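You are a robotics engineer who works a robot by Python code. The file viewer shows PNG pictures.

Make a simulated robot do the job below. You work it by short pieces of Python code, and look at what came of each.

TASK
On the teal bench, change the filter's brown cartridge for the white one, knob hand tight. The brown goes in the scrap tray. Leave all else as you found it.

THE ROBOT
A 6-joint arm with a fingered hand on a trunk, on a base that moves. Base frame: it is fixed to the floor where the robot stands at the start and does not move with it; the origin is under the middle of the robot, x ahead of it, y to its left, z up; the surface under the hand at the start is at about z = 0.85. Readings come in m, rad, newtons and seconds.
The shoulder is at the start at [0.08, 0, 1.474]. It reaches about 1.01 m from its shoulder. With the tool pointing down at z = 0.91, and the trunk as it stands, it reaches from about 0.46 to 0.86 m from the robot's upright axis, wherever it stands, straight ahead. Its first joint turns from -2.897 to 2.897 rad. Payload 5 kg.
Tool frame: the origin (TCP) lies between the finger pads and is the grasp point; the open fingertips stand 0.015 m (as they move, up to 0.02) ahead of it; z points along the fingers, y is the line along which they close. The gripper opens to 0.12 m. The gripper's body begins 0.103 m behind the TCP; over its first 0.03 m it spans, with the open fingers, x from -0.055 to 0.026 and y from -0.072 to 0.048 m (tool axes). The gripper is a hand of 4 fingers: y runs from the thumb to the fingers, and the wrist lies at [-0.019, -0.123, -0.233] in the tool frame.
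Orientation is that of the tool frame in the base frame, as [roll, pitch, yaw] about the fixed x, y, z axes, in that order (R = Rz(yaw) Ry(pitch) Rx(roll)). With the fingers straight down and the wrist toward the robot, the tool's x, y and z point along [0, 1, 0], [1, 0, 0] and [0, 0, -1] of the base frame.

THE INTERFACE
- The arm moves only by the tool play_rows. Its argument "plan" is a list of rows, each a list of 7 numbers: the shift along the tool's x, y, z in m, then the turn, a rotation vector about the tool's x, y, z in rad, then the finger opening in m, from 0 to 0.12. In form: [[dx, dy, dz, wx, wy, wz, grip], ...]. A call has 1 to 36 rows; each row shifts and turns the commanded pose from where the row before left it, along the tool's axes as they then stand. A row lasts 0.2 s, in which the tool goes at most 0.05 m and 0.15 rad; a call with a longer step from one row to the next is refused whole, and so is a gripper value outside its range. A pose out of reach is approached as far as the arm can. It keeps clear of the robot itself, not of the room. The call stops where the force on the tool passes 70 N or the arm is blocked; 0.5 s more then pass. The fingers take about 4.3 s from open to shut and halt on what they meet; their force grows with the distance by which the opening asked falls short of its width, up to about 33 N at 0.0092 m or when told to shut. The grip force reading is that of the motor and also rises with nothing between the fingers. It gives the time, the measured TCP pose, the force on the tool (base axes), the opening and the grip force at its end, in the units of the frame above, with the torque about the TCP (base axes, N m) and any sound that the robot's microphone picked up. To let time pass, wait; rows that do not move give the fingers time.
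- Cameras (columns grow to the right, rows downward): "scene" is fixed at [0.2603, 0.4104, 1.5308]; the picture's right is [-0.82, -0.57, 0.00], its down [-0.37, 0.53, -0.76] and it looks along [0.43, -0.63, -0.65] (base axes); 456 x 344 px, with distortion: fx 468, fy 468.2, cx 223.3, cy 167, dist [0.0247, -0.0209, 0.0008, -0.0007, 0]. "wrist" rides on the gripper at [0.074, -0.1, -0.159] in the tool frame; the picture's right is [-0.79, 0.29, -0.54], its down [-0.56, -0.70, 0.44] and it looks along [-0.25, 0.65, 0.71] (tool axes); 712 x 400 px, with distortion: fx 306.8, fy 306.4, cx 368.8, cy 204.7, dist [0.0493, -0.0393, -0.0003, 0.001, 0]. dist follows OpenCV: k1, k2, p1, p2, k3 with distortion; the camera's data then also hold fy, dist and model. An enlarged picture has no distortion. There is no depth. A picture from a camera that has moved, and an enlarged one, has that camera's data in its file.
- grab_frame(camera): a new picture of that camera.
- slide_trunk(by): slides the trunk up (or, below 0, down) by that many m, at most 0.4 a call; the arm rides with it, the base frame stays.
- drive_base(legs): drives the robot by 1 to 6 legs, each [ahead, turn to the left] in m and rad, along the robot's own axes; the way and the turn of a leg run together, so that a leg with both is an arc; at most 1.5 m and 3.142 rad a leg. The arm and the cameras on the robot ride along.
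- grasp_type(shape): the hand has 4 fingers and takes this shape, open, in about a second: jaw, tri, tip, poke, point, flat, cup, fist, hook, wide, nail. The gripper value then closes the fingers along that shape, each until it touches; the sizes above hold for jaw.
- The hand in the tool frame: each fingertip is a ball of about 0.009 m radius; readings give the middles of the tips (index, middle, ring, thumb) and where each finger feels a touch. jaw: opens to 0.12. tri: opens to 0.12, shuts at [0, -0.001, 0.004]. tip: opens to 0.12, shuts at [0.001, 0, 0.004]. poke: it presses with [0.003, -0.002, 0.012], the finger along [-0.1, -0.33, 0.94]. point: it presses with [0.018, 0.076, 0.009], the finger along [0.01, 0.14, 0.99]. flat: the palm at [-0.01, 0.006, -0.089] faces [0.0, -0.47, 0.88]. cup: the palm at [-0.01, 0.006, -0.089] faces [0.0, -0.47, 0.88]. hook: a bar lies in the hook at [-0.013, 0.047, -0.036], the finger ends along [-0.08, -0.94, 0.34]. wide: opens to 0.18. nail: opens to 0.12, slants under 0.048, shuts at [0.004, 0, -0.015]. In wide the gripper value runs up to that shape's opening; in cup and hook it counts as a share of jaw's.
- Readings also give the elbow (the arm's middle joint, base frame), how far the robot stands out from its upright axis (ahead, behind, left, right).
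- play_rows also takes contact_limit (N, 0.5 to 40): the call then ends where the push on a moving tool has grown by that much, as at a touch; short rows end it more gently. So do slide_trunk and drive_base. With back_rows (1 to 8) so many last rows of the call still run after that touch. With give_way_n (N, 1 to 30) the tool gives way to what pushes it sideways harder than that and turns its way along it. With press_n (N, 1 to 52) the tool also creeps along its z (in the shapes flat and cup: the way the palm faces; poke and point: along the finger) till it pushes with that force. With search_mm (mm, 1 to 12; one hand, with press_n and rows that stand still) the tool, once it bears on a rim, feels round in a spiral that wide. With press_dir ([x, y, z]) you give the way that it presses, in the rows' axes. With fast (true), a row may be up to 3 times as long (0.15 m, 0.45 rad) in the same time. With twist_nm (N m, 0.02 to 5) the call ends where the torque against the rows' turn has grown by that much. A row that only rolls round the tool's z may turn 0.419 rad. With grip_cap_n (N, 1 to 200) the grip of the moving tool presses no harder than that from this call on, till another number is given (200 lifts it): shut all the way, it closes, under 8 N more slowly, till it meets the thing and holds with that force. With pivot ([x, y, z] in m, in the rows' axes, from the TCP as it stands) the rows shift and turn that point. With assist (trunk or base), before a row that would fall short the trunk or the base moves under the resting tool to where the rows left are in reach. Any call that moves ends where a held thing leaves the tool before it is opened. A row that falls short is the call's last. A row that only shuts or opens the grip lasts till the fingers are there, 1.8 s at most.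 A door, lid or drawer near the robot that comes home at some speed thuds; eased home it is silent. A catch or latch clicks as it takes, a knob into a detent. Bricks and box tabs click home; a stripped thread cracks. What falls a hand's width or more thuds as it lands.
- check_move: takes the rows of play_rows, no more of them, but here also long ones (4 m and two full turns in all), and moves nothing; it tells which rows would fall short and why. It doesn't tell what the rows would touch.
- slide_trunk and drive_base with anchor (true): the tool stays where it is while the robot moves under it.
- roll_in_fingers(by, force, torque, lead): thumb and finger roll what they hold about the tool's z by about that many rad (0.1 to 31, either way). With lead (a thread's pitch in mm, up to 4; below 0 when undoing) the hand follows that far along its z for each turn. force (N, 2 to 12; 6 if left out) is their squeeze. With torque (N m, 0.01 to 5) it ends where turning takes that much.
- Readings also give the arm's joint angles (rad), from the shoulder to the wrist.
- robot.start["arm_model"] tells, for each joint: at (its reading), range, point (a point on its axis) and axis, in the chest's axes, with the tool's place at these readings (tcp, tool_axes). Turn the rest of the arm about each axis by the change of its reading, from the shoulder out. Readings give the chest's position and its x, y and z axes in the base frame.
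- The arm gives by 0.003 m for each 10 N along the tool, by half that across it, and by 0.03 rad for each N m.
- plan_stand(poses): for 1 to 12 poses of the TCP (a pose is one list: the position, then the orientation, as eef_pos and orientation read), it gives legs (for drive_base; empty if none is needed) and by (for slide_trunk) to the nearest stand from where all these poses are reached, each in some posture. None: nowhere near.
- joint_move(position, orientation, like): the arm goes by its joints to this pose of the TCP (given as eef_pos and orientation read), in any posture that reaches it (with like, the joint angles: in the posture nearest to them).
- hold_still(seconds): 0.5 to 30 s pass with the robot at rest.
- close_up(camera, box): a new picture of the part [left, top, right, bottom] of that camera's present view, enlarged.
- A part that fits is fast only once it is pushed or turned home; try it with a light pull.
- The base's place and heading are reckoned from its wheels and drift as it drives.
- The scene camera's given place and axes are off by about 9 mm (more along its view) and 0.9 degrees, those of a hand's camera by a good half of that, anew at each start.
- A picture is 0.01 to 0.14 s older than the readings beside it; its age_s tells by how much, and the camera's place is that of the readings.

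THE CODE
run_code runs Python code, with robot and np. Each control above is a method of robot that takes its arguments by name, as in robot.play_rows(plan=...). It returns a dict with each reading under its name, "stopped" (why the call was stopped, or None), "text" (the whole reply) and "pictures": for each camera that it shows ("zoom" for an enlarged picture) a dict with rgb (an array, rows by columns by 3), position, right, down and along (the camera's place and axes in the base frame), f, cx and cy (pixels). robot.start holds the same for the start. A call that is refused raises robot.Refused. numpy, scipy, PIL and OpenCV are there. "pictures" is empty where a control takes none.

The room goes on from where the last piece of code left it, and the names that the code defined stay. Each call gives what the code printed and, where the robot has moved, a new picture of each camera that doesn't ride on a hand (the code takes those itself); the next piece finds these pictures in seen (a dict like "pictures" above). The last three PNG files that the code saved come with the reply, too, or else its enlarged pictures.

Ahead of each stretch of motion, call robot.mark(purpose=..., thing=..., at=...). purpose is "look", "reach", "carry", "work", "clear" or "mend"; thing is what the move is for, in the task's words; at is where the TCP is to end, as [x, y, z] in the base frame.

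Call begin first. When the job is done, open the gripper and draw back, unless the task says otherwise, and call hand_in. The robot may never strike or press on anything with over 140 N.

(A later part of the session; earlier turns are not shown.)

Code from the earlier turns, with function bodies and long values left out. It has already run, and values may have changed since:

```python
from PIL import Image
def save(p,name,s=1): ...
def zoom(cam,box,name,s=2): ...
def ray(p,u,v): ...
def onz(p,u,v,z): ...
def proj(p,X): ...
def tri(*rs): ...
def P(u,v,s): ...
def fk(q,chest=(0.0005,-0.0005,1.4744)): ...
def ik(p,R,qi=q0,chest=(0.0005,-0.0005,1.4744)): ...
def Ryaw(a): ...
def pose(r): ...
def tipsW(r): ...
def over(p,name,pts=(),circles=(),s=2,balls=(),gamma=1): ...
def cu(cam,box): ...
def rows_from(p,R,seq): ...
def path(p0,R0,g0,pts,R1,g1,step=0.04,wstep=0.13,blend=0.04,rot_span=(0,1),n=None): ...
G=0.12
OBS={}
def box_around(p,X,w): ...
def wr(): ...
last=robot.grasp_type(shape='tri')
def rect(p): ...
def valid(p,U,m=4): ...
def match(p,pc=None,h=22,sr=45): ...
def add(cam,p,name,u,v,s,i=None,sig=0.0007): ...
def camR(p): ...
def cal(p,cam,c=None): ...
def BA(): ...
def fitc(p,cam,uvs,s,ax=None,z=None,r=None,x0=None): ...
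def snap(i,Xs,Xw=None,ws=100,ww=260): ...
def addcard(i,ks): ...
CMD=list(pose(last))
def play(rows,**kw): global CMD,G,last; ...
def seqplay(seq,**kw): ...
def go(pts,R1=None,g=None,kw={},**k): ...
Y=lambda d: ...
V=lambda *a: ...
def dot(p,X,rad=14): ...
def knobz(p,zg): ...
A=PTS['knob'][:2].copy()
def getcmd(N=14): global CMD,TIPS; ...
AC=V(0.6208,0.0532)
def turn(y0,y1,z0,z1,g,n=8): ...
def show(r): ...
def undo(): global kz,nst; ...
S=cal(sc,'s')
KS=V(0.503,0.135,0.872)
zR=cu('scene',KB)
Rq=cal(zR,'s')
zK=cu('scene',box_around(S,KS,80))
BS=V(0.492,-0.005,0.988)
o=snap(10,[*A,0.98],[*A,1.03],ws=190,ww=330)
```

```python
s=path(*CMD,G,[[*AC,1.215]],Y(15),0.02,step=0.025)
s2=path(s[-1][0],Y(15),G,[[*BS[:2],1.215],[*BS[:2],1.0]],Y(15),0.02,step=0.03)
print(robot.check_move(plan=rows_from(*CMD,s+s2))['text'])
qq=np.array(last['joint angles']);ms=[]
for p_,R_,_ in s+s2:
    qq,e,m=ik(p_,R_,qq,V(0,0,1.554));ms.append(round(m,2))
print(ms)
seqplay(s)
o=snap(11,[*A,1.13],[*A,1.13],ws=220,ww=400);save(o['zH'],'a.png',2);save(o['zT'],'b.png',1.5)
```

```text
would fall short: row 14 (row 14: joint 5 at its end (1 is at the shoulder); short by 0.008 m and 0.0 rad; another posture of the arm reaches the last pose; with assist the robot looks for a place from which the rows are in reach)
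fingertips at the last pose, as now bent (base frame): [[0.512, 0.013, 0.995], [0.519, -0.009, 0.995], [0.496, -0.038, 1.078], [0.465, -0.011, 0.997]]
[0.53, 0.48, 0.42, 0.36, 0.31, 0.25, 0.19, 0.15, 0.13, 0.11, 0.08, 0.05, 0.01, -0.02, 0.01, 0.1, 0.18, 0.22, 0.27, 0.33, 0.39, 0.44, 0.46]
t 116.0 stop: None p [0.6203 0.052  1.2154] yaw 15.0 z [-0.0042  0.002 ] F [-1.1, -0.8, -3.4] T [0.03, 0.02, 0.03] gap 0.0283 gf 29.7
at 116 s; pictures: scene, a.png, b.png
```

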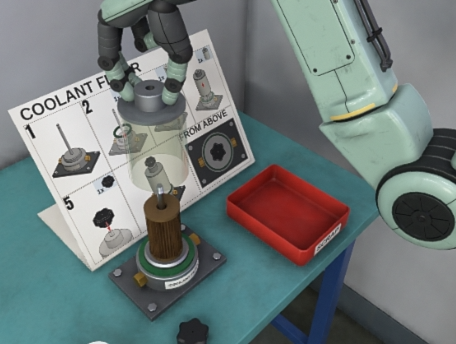

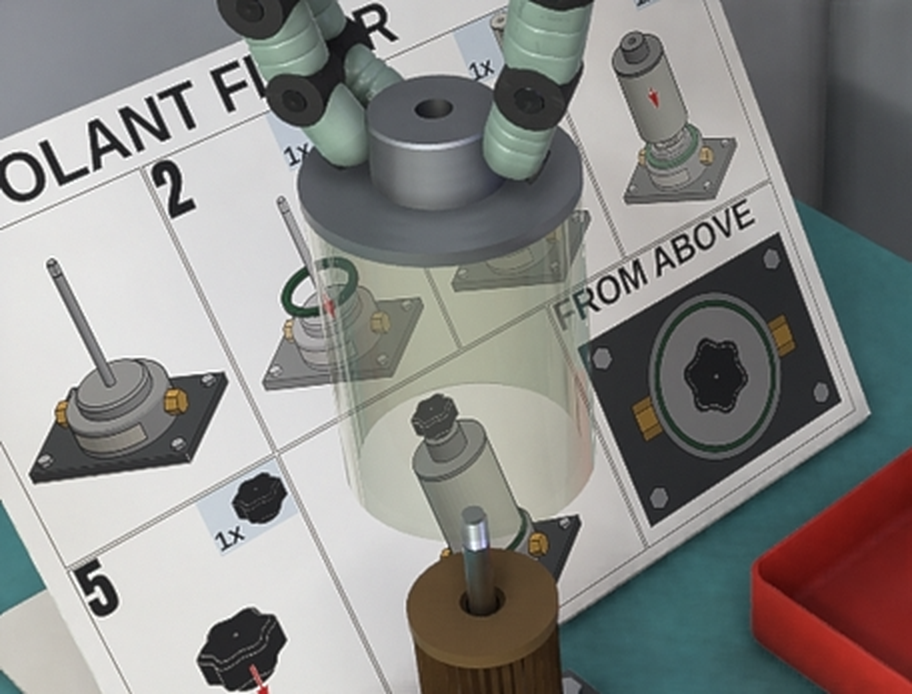

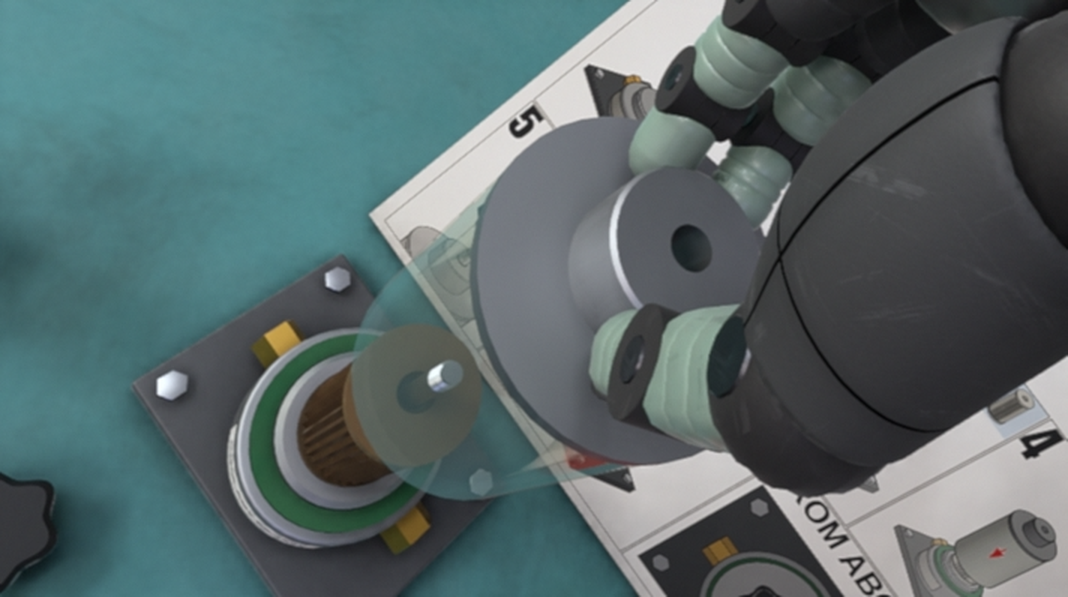

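```python
print('rim',fitc(o['zH'],'s',[(357,480),(380,421),(470,384),(560,402),(593,455),(560,512),(420,536)],2,r=0.042,x0=[*A,1.08,0.04]))
print('flange',fitc(o['zH'],'s',[(298,185),(335,232),(440,254),(545,222),(582,170),(318,148)],2,r=0.043,x0=[*A,1.2,0.04]))
print('rim',fitc(o['zH'],'s',[(357,480),(380,421),(470,384),(560,402),(593,455),(560,512),(420,536)],2,ax=A,x0=[*A,1.08,0.04]))
print('brown top',fitc(o['zH'],'s',[(407,605),(430,641),(485,653),(540,634),(558,597),(530,559),(440,557)],2,ax=A,x0=[*A,1.01,0.028]))
s=path(*CMD,G,[[0.55,0.02,1.214],[*BS[:2],1.15],[*BS[:2],1.0]],Y(15),0.02,step=0.028)
c=robot.check_move(plan=rows_from(*CMD,s))['text'];print(c)
if c.startswith('every'):
    seqplay(s)
    go([[*BS[:2],0.982]],n=8,kw=dict(contact_limit=4))
    o=snap(12,BS-V(0,0,0.07),ws=200,ww=400);save(o['zH'],'a.png',2);save(o['w'],'b.png',1.5)
```

```text
rim (array([0.629 , 0.0423, 1.0683, 0.042 ]), np.float64(0.00032770035627537747))
flange (array([0.623 , 0.0495, 1.1945, 0.043 ]), np.float64(0.0007023411126137746))
rim (array([0.6216, 0.0539, 1.08  , 0.041 ]), np.float64(0.0032509538627892853))
brown top (array([0.6216, 0.0539, 1.0114, 0.0276]), np.float64(0.0010856829976402423))
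every row is in reach
fingertips at the last pose, as now bent (base frame): [[0.511, 0.011, 0.995], [0.518, -0.011, 0.995], [0.496, -0.038, 1.078], [0.466, -0.012, 0.997]]
t 119.2 stop: None p [ 0.4931 -0.0063  0.9999] yaw 15.0 z [-0.0042  0.002 ] F [-0.5, -0.6, -2.9] T [0.0, -0.03, -0.01] gap 0.0283 gf 28.9
t 121.3 stop: stopped in row 8: the force on the tool changed by as much as was asked; the commanded pose now lies on the row's line, as far along as the tool got p [ 0.4925 -0.0046  0.9852] yaw 15.0 z [-0.0042  0.002 ] F [0.4, 0.6, -2.6] T [0.01, -0.06, -0.02] gap 0.0283 gf 29.0
    {'stopped in row 8': "the force on the tool changed by as much as was asked; the commanded pose now lies on the row's line, as far along as the tool got"}
at 121 s; pictures: scene, a.png, b.png
```

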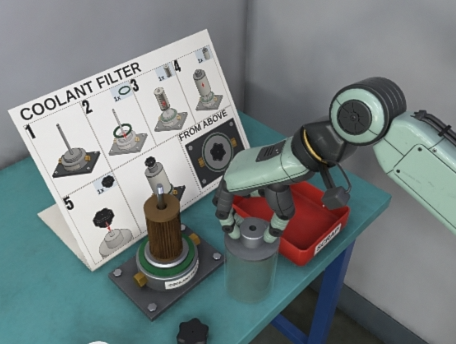

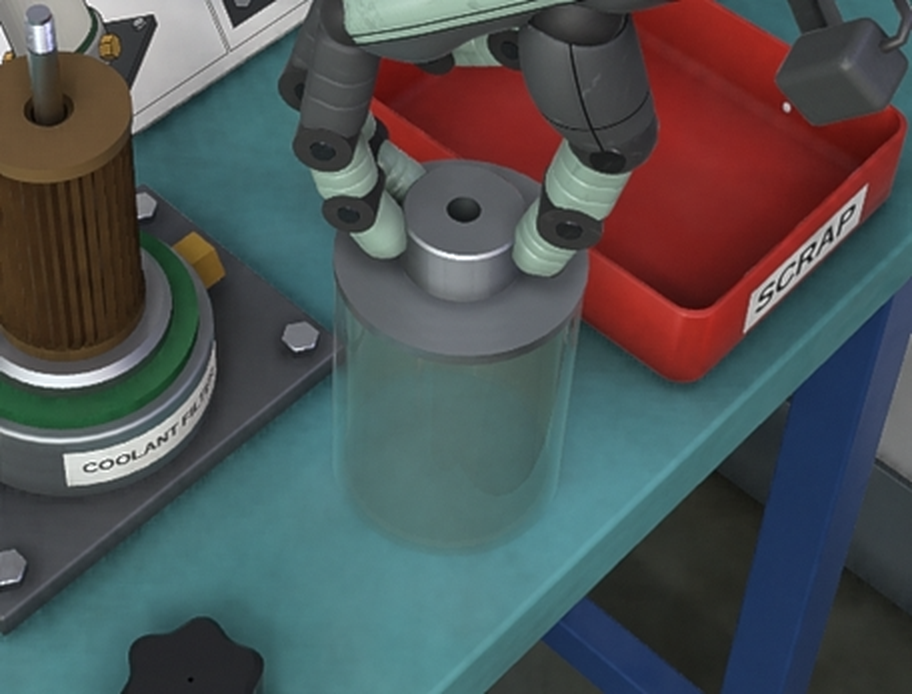

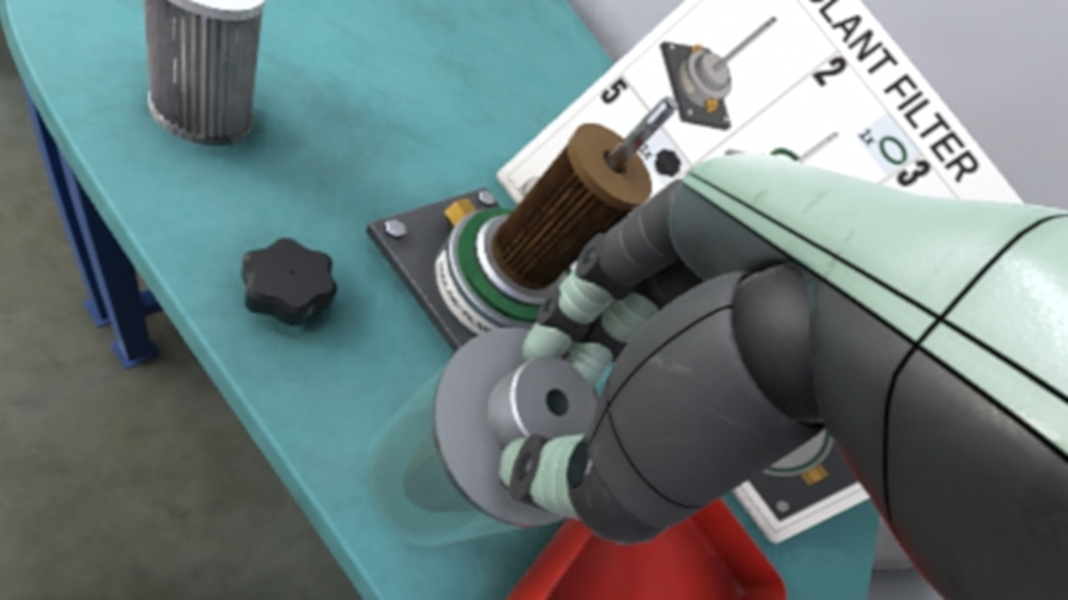

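```python
getcmd();print(last['fingertips'],last.get('touch'))
robot.mark(purpose='clear',thing='filter bowl',at=[BS[0],BS[1],1.03])
seqplay([(CMD[0]-V(0,0,0.001),CMD[1],0.02),(CMD[0]-V(0,0,0.001),CMD[1],0.06)])
BPUT=list(CMD)
o=snap(13,BS-V(0,0,0.07),BS,ws=200,ww=300)
robot.mark(purpose='reach',thing='brown cartridge',at=[*AC,1.0])
go([[*BS[:2],1.09],[*AC,1.10],[*AC,1.0]],Y(15),0.078,blend=0.05,step=0.035)
o=snap(14,[*A,1.01],ws=120,ww=300)
over(cal(o['zH'],'s'),'a.png',balls=[(t,0.009) for t in tipsW(last)])
over(cal(o['zT'],'w'),'b.png',pts=[V(*A,1.0546)],circles=[((*A,1.0114),0.028)],s=1.5)
zBw=cu('scene',box_around(S,BS-V(0,0,0.06),150));save(zBw,'c.png',2)
```

```text
cmd [ 0.492  -0.0052  0.9855] was [ 0.4925 -0.0046  0.9852] rot [-0.002  -0.0046 -0.0002] rms 0.00025
[[0.0115, 0.0229, 0.005], [-0.0114, 0.0242, 0.0047], [-0.0336, -0.005, -0.0785], [-0.0002, -0.027, 0.0028]] [[0.0091, 0.0174, 0.0052], [-0.0087, 0.0193, 0.0047], None, [-0.0009, -0.0211, 0.0034]]
t 122.9 stop: None p [ 0.492  -0.0054  0.9848] yaw 15.0 z [-0.0042  0.002 ] F [0.4, 0.2, -0.2] T [0.0, -0.04, -0.01] gap 0.0598 gf 0.1
t 125.5 stop: None p [0.6207 0.0542 0.9987] yaw 15.0 z [-0.0052  0.0017] F [0.6, -0.5, -0.2] T [0.01, 0.0, -0.01] gap 0.0766 gf 0.0
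at 126 s; pictures: scene, a.png, b.png, c.png
```

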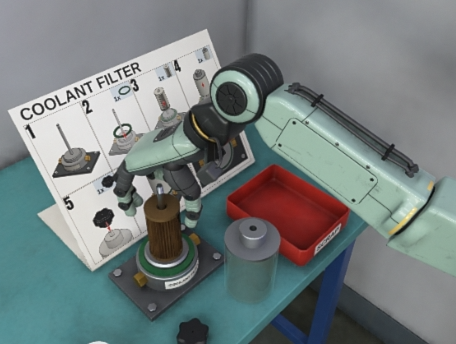

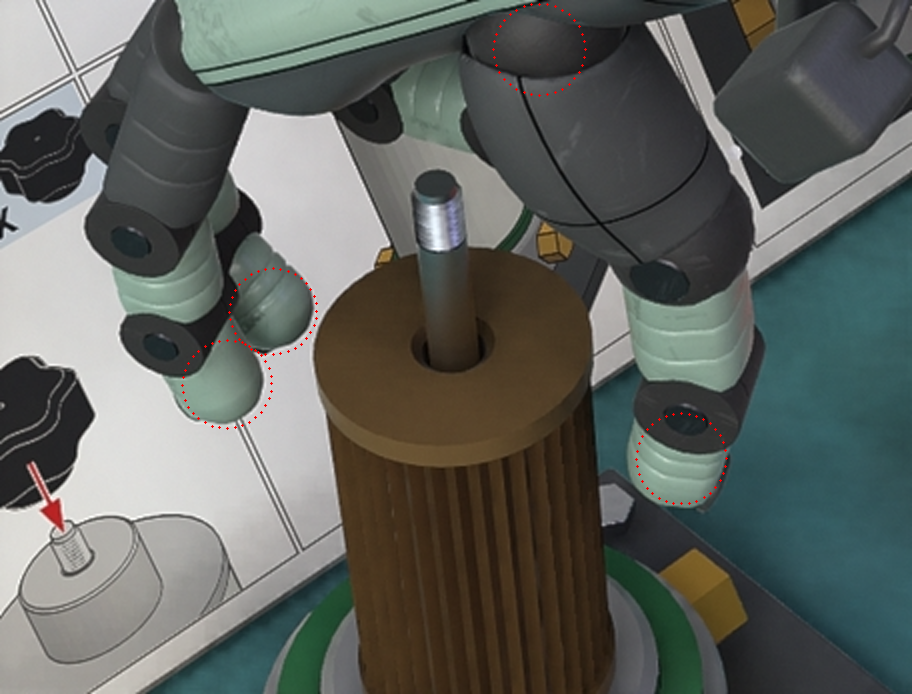

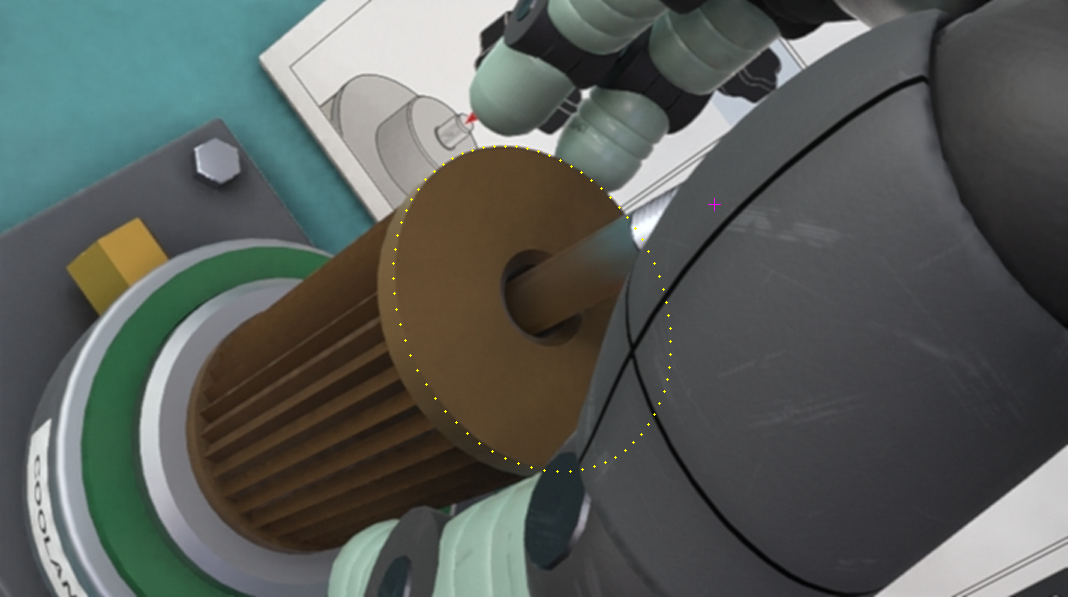

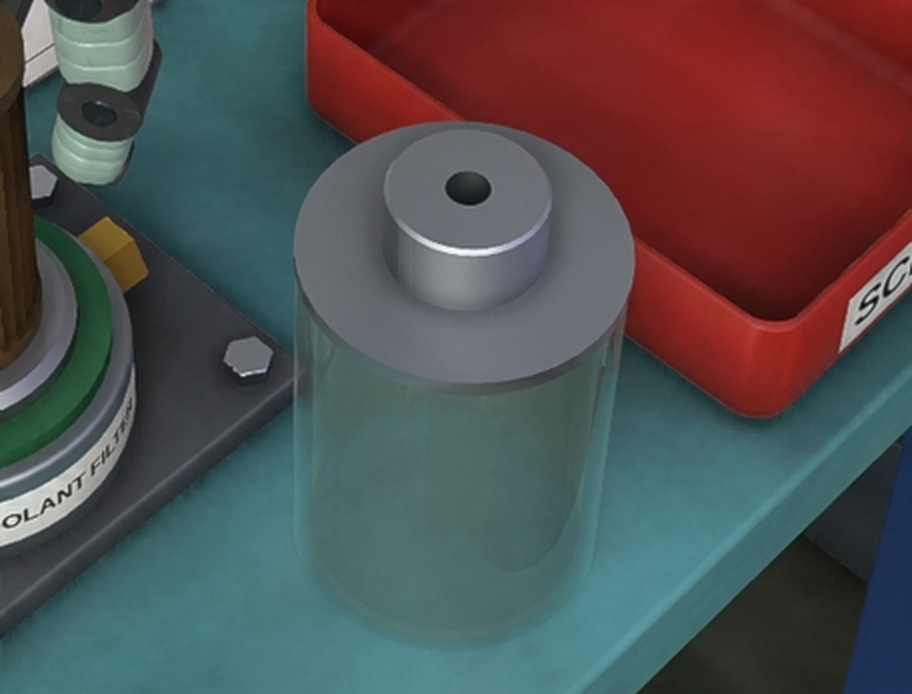

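```python
getcmd()
seqplay([(V(*AC,1.0),Y(15),0.038)]);print(last['fingertips'],last.get('touch'))
getcmd();OBS[15]=dict(r=last,w=wr(),zT=cu('wrist',[200,200,500,369]),cmd=list(CMD))
TS=V(0.515,-0.172,0.945)
robot.mark(purpose='carry',thing='brown cartridge',at=list(TS))
go([[*CMD[0][:2],1.016]],n=4,kw=dict(contact_limit=12))
if not last['stopped']:
    go([[*CMD[0][:2],1.165]],step=0.022)
o=snap(16,[*A,1.11],[*A,1.12],ws=170,ww=300);save(o['zH'],'a.png',2);save(o['zT'],'b.png',1.5)
o['zT2']=cu('wrist',[200,200,500,369])
zE=cu('scene',box_around(S,V(*A,0.96),170));save(zE,'c.png',2)
```

```text
cmd [0.6208 0.0531 1.    ] was [0.6208 0.0532 1.    ] rot [-0.0004 -0.0001  0.0001] rms 0.00028
t 127.0 stop: None p [0.6207 0.054  0.999 ] yaw 15.0 z [-0.0042  0.002 ] F [-0.6, 0.6, 0.5] T [0.02, 0.04, 0.01] gap 0.0439 gf 29.0
[[0.0108, 0.0312, 0.0039], [-0.0115, 0.0326, 0.0036], [-0.0324, -0.008, -0.0717], [0.0002, -0.0329, 0.0031]] [[0.0092, 0.0263, 0.0044], [-0.0111, 0.0264, 0.0037], None, [-0.0011, -0.0264, 0.0031]]
cmd [0.6208 0.0532 1.    ] was [0.6208 0.0532 1.    ] rot [-0.0001 -0.0001 -0.0001] rms 0.00026
t 128.3 stop: None p [0.6216 0.0531 1.0149] yaw 15.0 z [-0.0023  0.0025] F [-0.8, -0.1, -1.3] T [0.04, 0.01, 0.0] gap 0.0451 gf 25.6
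t 130.5 stop: None p [0.6203 0.0515 1.1642] yaw 15.0 z [-0.0023  0.0025] F [0.4, -0.4, -1.4] T [-0.04, -0.02, -0.03] gap 0.0451 gf 25.1
at 131 s; pictures: scene, a.png, b.png, c.png
```

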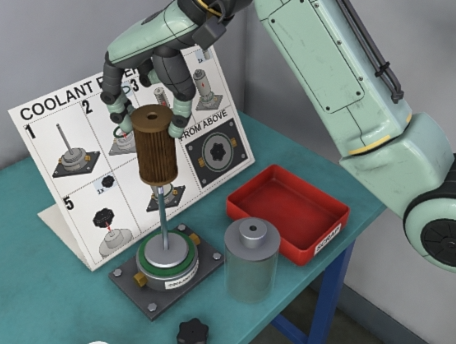

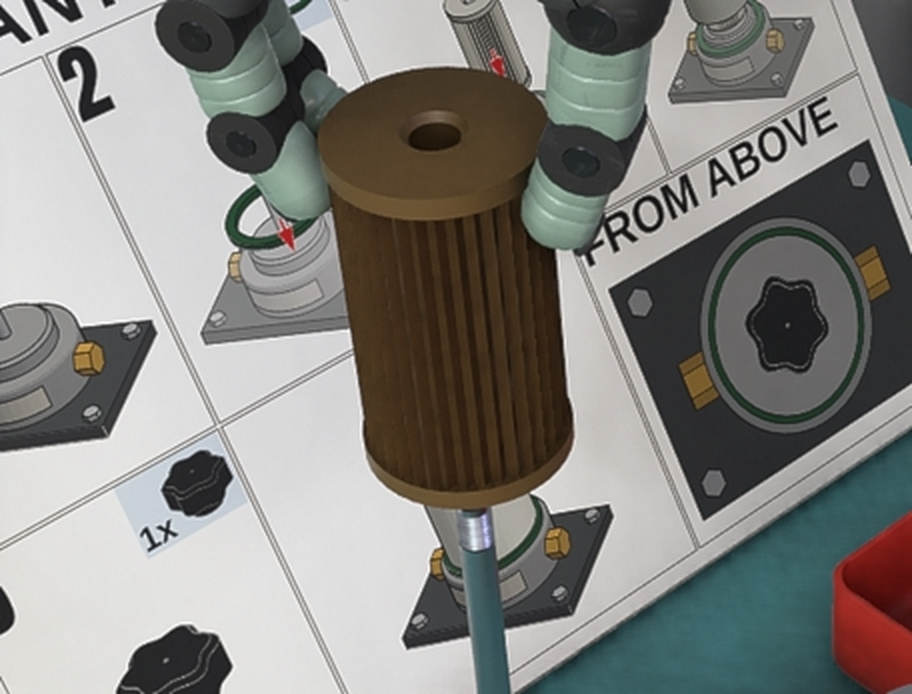

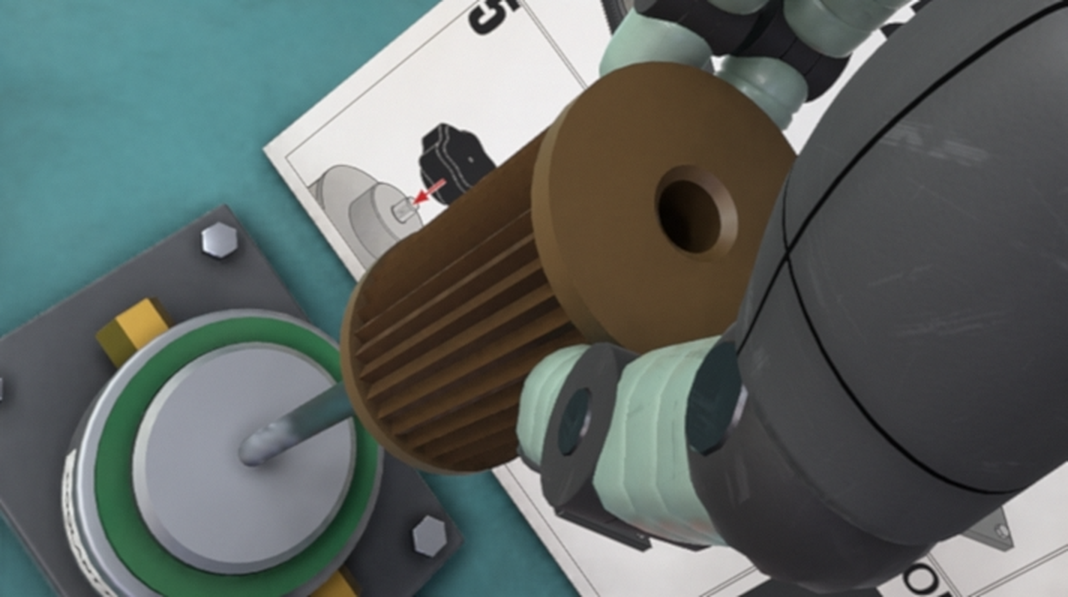

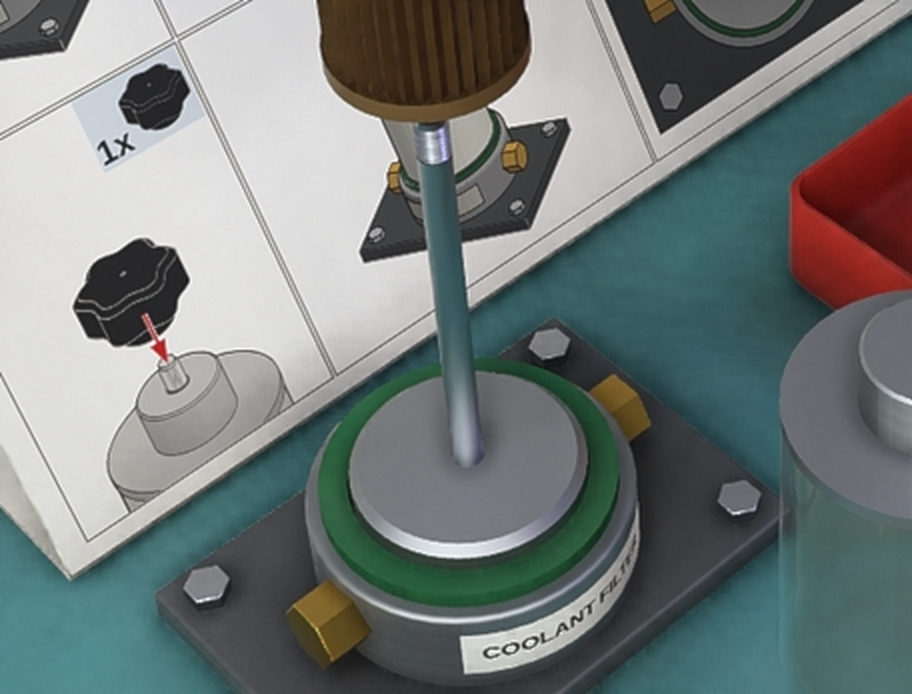

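```python
CB=box_around(S,V(*A,1.07),80);o['zB']=cu('scene',CB);WB=[230,240,390,330];o['zWB']=cu('wrist',WB)
s=path(*CMD,G,[[0.575,-0.075,1.165],[*TS[:2],1.08],[*TS[:2],0.957]],Y(0),G,step=0.035,blend=0.05)
c=robot.check_move(plan=rows_from(*CMD,s))['text'];print(c)
if c.startswith('every'):
    seqplay(s)
    go([[*TS[:2],0.936]],n=8,kw=dict(contact_limit=3))
    o=snap(17,TS-V(0,0,0.05),ws=170,ww=400);save(o['zH'],'a.png',2);save(o['w'],'b.png',1.5)
```

```text
every row is in reach
fingertips at the last pose, as now bent (base frame): [[0.547, -0.161, 0.952], [0.548, -0.183, 0.952], [0.51, -0.205, 1.035], [0.482, -0.172, 0.954]]
t 133.7 stop: None p [ 0.5136 -0.1738  0.9573] yaw 0.2 z [-0.0046 -0.004 ] F [-0.7, 0.7, -1.4] T [0.02, 0.02, -0.01] gap 0.0451 gf 24.9
t 135.6 stop: stopped in row 7: the force on the tool changed by as much as was asked; the commanded pose now lies on the row's line, as far along as the tool got p [ 0.5147 -0.1725  0.9446] yaw 0.2 z [-0.0026 -0.006 ] F [0.2, 0.6, 0.5] T [0.01, -0.04, -0.01] gap 0.045 gf 24.6
    {'stopped in row 7': "the force on the tool changed by as much as was asked; the commanded pose now lies on the row's line, as far along as the tool got"}
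at 136 s; pictures: scene, a.png, b.png
```

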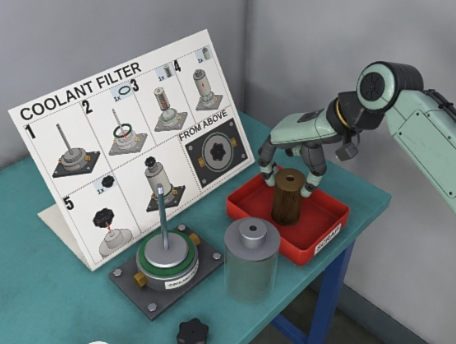

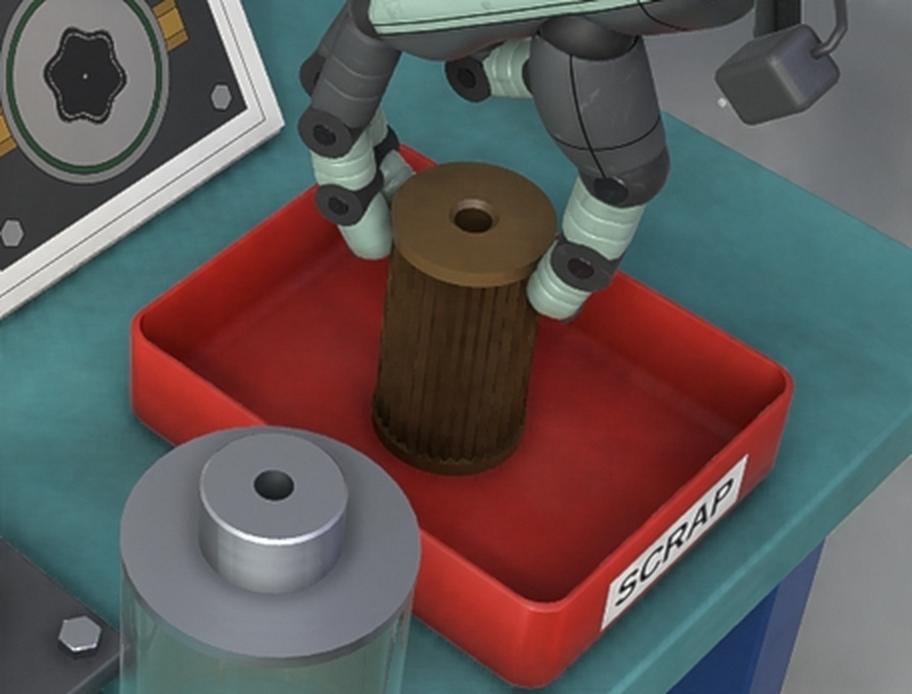

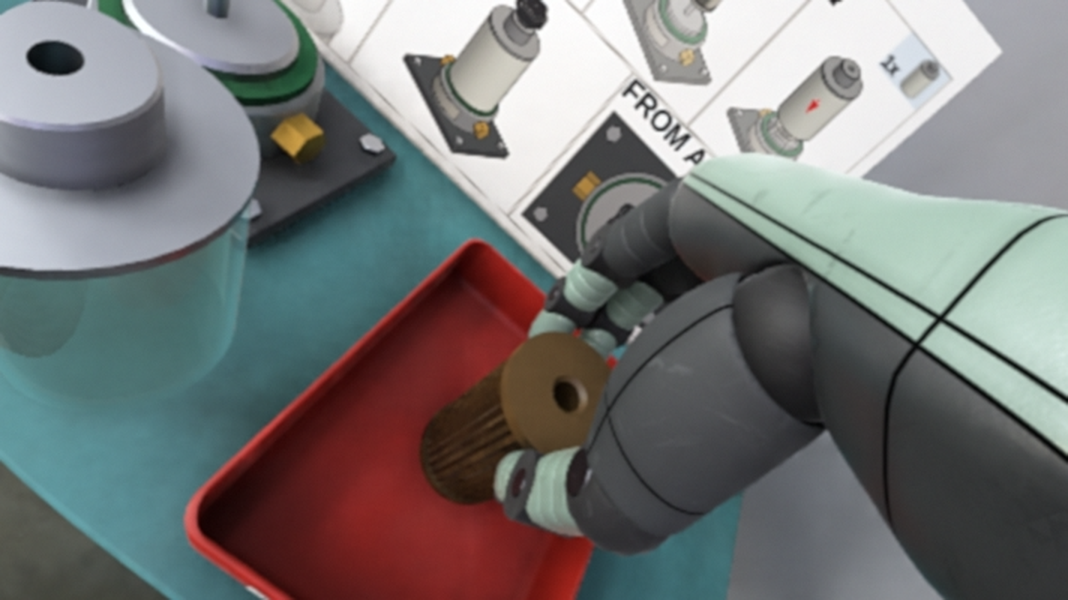

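```python
getcmd()
print(fitc(OBS[6]['zN'],'w',[(455,5),(520,74),(610,134),(700,166),(760,152),(770,115),(750,55),(712,8)],1.5,r=0.028,x0=[0.55,0.28,0.95,0.028]))
print(fitc(OBS[6]['zN'],'w',[(267,420),(300,485),(370,535),(440,557),(505,537)],1.5,z=0.851,x0=[0.55,0.28,0.95,0.028]))
WS=V(0.5525,0.2705,0.9405)
robot.mark(purpose='clear',thing='brown cartridge',at=[TS[0],TS[1],1.0])
seqplay([(CMD[0],CMD[1],0.078)])
robot.mark(purpose='reach',thing='white cartridge',at=list(WS))
s=path(*CMD,G,[[*TS[:2],1.075],[0.535,0.12,1.08],[*WS[:2],1.04],[*WS[:2],0.98]],Y(30),0.078,step=0.042,blend=0.06)
c=robot.check_move(plan=rows_from(*CMD,s))['text'];print(c)
if c.startswith('every'):
    seqplay(s)
    o=snap(18,TS-V(0,0,0.05),WS,ws=170,ww=260);save(o['zH'],'a.png',2)
    over(cal(o['zT'],'w'),'b.png',pts=[V(*WS[:2],0.952)],circles=[((*WS[:2],0.952),0.028),((*WS[:2],0.851),0.028)],s=1.5)
```

```text
cmd [ 0.515  -0.1719  0.9448] was [ 0.5147 -0.1725  0.9446] rot [ 0.006  -0.0025 -0.0036] rms 0.00029
(array([0.5423, 0.2666, 0.9574, 0.028 ]), np.float64(0.0005580078442189856))
(array([0.555 , 0.2722, 0.851 , 0.0285]), np.float64(0.0005261138609062438))
t 137.2 stop: None p [ 0.5149 -0.1726  0.9445] yaw 0.2 z [-0.0026 -0.006 ] F [-0.04, -0.03, -0.2] T [0.02, 0.01, 0.02] gap 0.0768 gf 0.1
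every row is in reach
fingertips at the last pose, as now bent (base frame): [[0.588, 0.304, 0.975], [0.6, 0.285, 0.975], [0.562, 0.238, 1.046], [0.51, 0.246, 0.977]]
t 141.1 stop: None p [0.5514 0.2702 0.9794] yaw 29.9 z [-0.0006  0.0019] F [1.4, 0.3, -0.5] T [0.02, 0.02, 0.01] gap 0.0766 gf 0.0
at 141 s; pictures: scene, a.png, b.png
```

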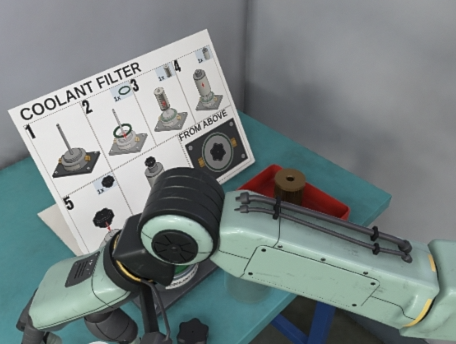

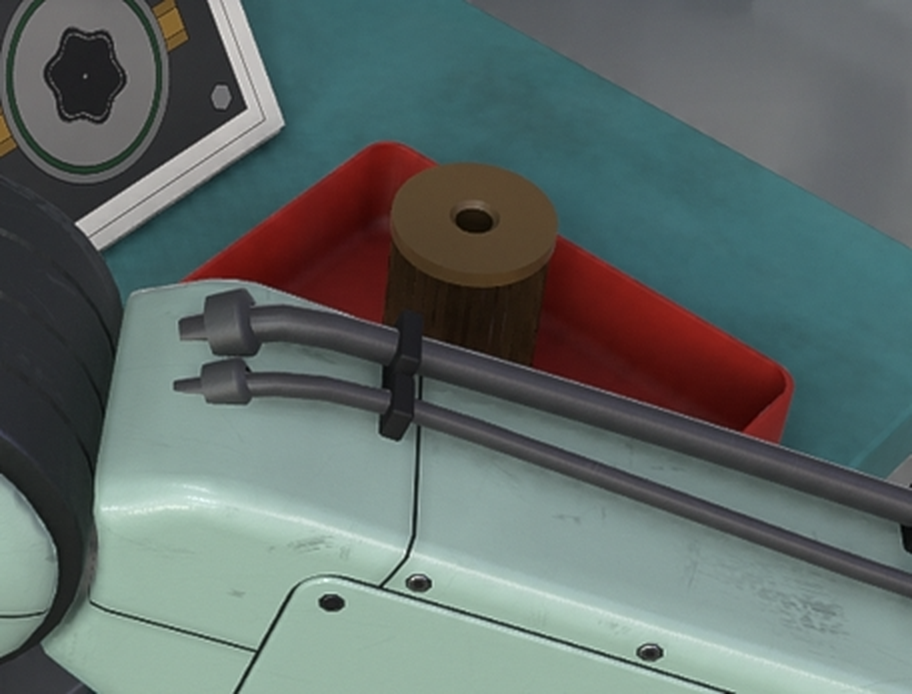

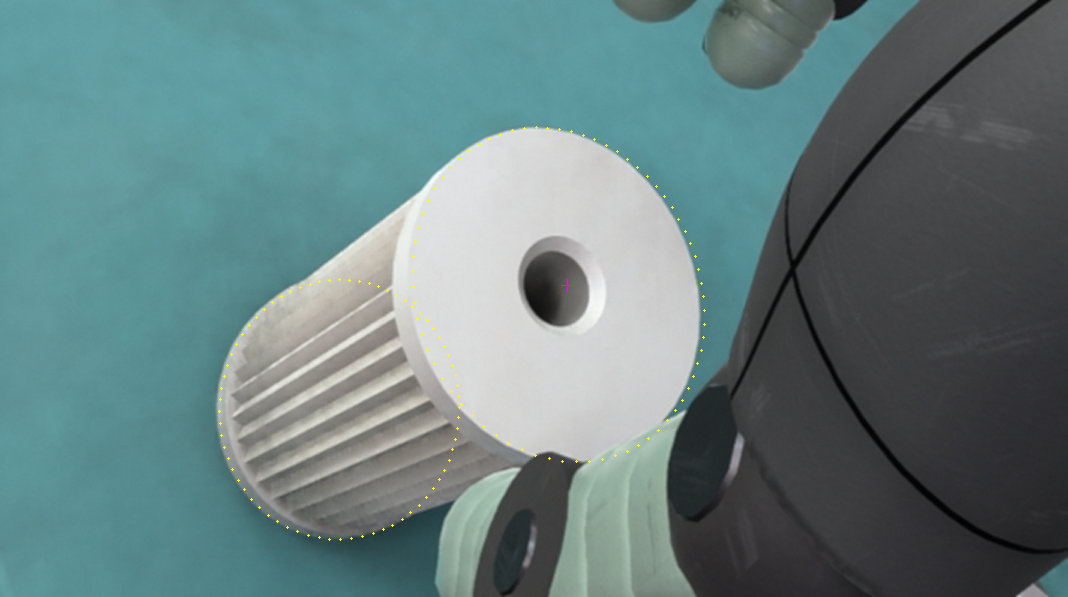

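```python
WS=V(0.5527,0.2708,0.9405)
go([WS],step=0.014)
seqplay([(WS,Y(30),0.038)]);print(last['fingertips'],last.get('touch'))
getcmd();OBS[19]=dict(r=last,w=wr(),zT=cu('wrist',[200,200,500,369]),cmd=list(CMD))
save(OBS[19]['zT'],'a.png',1.5);save(OBS[15]['zT'],'b.png',1.5)
```

```text
t 142.6 stop: None p [0.5523 0.2718 0.9398] yaw 29.9 z [-0.0006  0.0019] F [-0.6, -0.8, 0.2] T [-0.03, 0.03, 0.01] gap 0.0766 gf 0.1
t 144.1 stop: None p [0.5523 0.2717 0.9399] yaw 29.6 z [-0.0024  0.001 ] F [0.08, -0.22, 0.11] T [0.04, 0.01, 0.01] gap 0.042 gf 25.4
[[0.0106, 0.0313, 0.0056], [-0.0116, 0.0327, 0.0051], [-0.0328, -0.0079, -0.0711], [0.0001, -0.0328, 0.003]] [[0.0081, 0.0267, 0.0053], [-0.0089, 0.0268, 0.0043], None, [0.0005, -0.027, 0.0044]]
cmd [0.5527 0.2706 0.9408] was [0.5527 0.2708 0.9405] rot [ 0.0002  0.0001 -0.0004] rms 0.00028
at 144 s; pictures: scene, a.png, b.png
```

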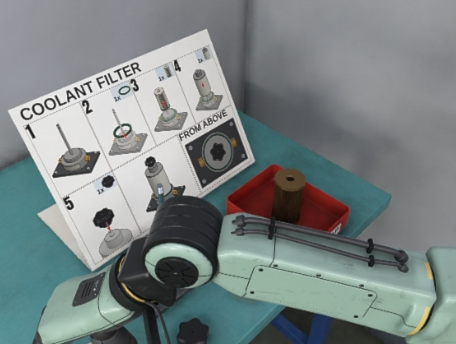

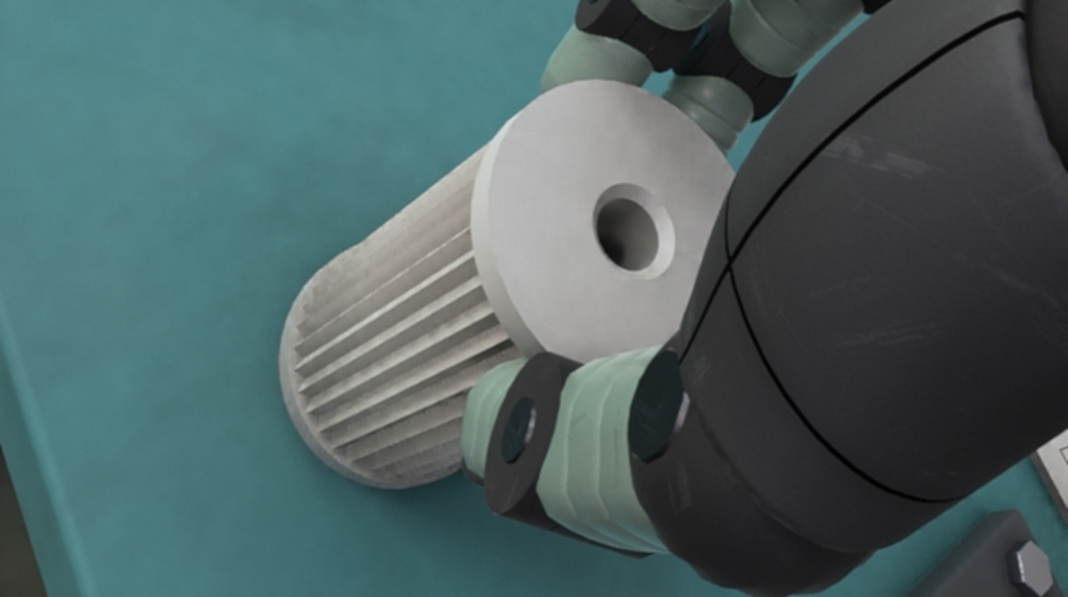

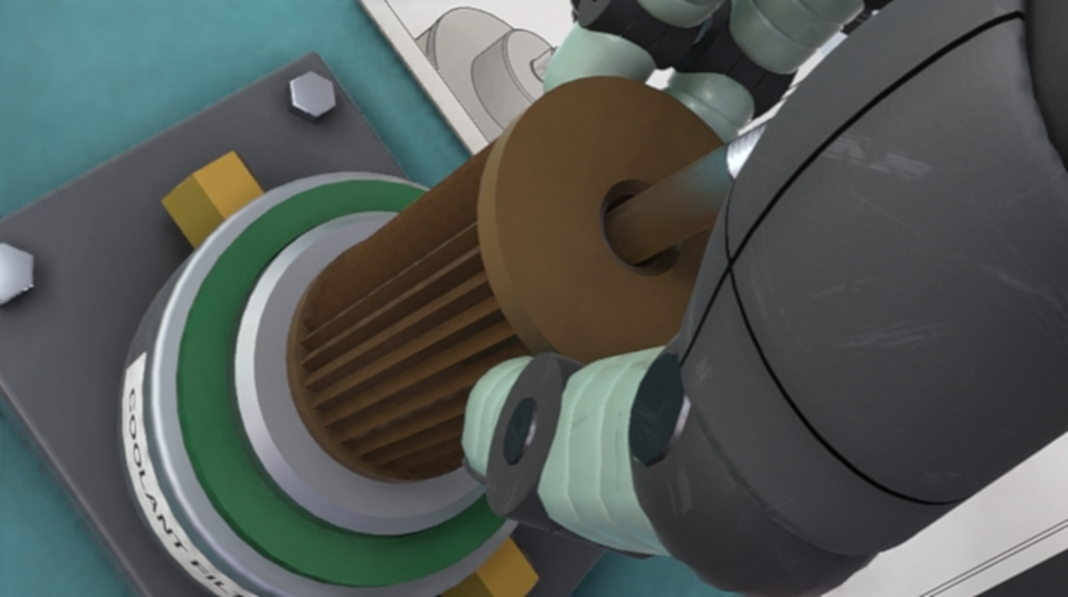

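```python
robot.mark(purpose='carry',thing='white cartridge',at=[*AC,1.002])
s=path(*CMD,G,[[*WS[:2],1.06],[0.59,0.16,1.18],[*AC,1.18],[*AC,1.166]],Y(15),G,step=0.033,blend=0.06,rot_span=(0.15,0.9))
c=robot.check_move(plan=rows_from(*CMD,s))['text'];print(c)
if c.startswith('every'):
    seqplay(s)
    o=snap(20,[*A,1.11],[*A,1.12],ws=170,ww=300);save(o['zH'],'a.png',2)
    o['zB']=cu('scene',CB);o['zWB']=cu('wrist',WB)
    def pair(a,b,name,s=1):
        im=Image.fromarray(np.hstack([a['rgb'],b['rgb']]).astype(np.uint8));im.resize((int(im.width*s),int(im.height*s)),Image.LANCZOS).save(name)
    pair(OBS[16]['zB'],o['zB'],'b.png',1.6);pair(OBS[16]['zWB'],o['zWB'],'c.png')
```

```text
every row is in reach
fingertips at the last pose, as now bent (base frame): [[0.648, 0.072, 1.161], [0.655, 0.05, 1.161], [0.622, 0.019, 1.237], [0.589, 0.045, 1.162]]
t 147.5 stop: None p [0.6206 0.0542 1.1665] yaw 14.9 z [-0.0015 -0.0004] F [0.3, -0.5, -1.4] T [-0.02, -0.03, 0.02] gap 0.0435 gf 20.1
at 147 s; pictures: scene, a.png, b.png, c.png
```

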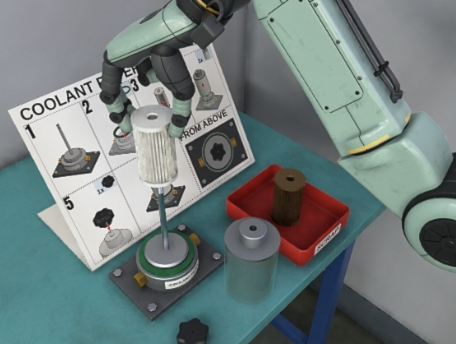

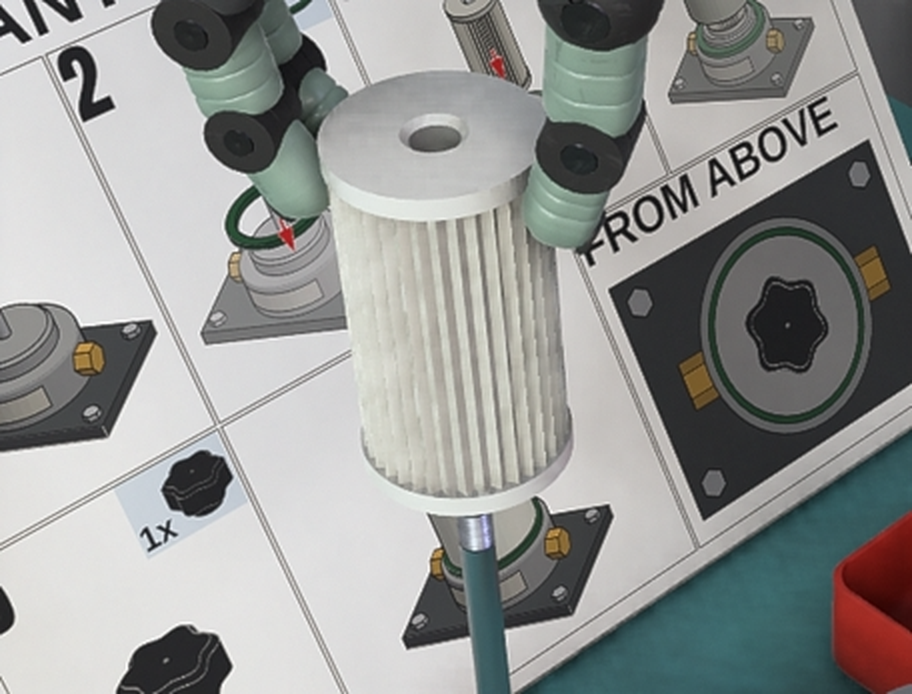

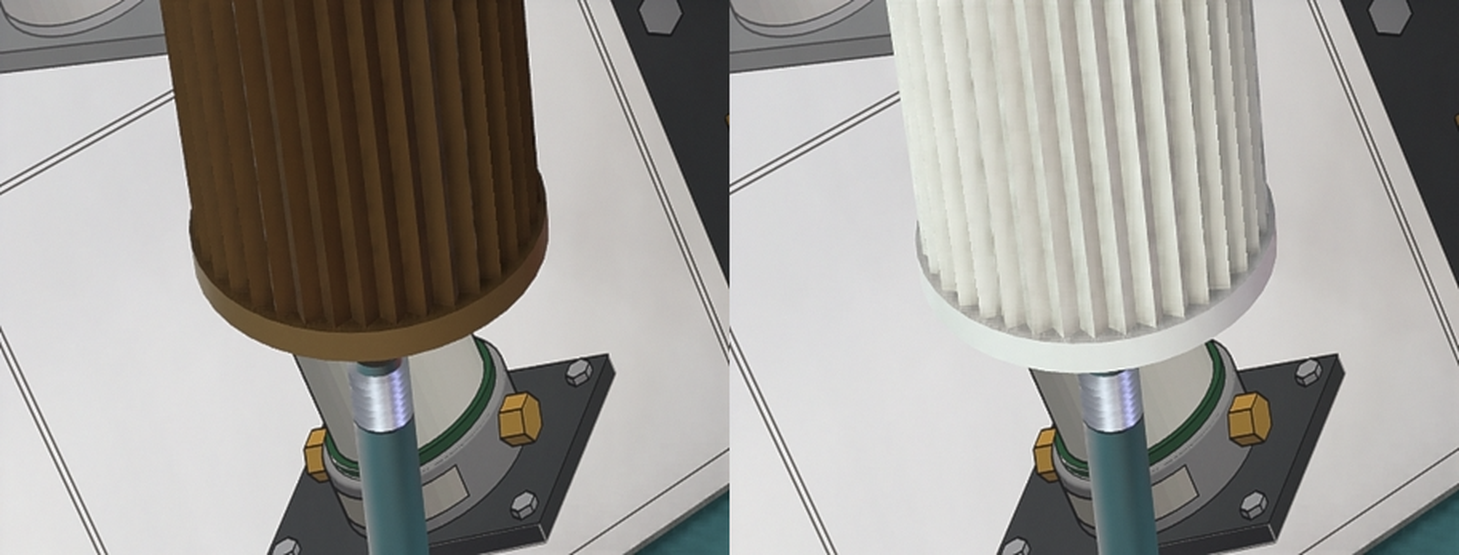

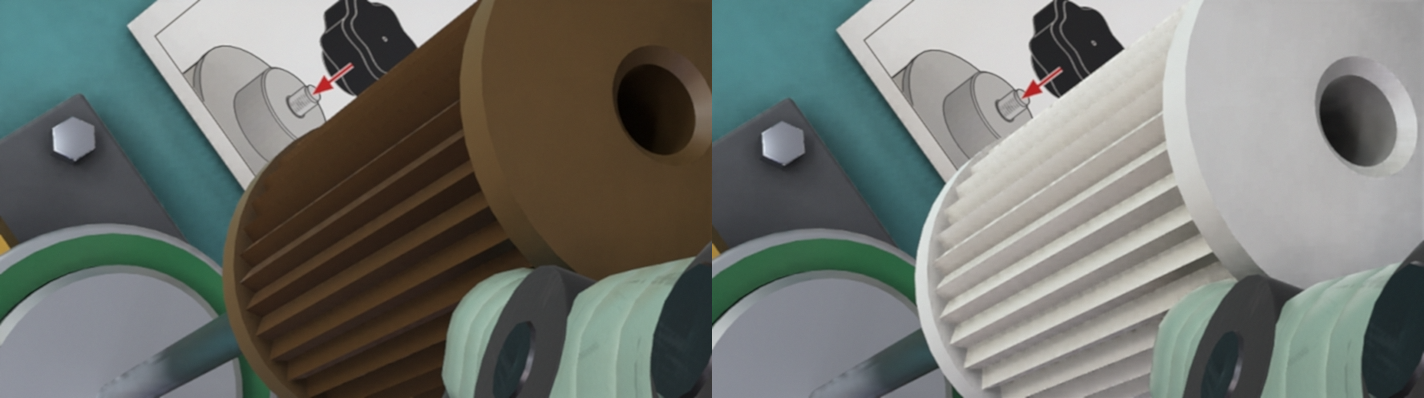

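```python
AW=AC+V(0.0003,-0.0005)
go([[*AW,1.155],[*AW,1.125]],n=8,kw=dict(contact_limit=5))
if not last['stopped']:
    go([[*AW,1.06],[*AW,0.996]],n=24,kw=dict(contact_limit=6))
o=snap(21,[*A,0.98],[*A,1.0],ws=170,ww=300);save(o['zH'],'a.png',2);save(o['zT'],'b.png',1.5)
```

```text
t 149.6 stop: None p [0.621  0.0529 1.1262] yaw 14.9 z [ 0.0008 -0.0008] F [0.0, 0.2, -0.6] T [-0.02, 0.0, -0.01] gap 0.0435 gf 20.0
t 155.7 stop: stopped in row 24: the force on the tool changed by as much as was asked; the commanded pose now lies on the row's line, as far along as the tool got p [0.6209 0.0521 1.0005] yaw 14.9 z [ 0.0008 -0.0008] F [0.0, 0.7, 0.2] T [-0.02, 0.03, -0.02] gap 0.0441 gf 21.3
    {'stopped in row 24': "the force on the tool changed by as much as was asked; the commanded pose now lies on the row's line, as far along as the tool got"}
at 156 s; pictures: scene, a.png, b.png
```

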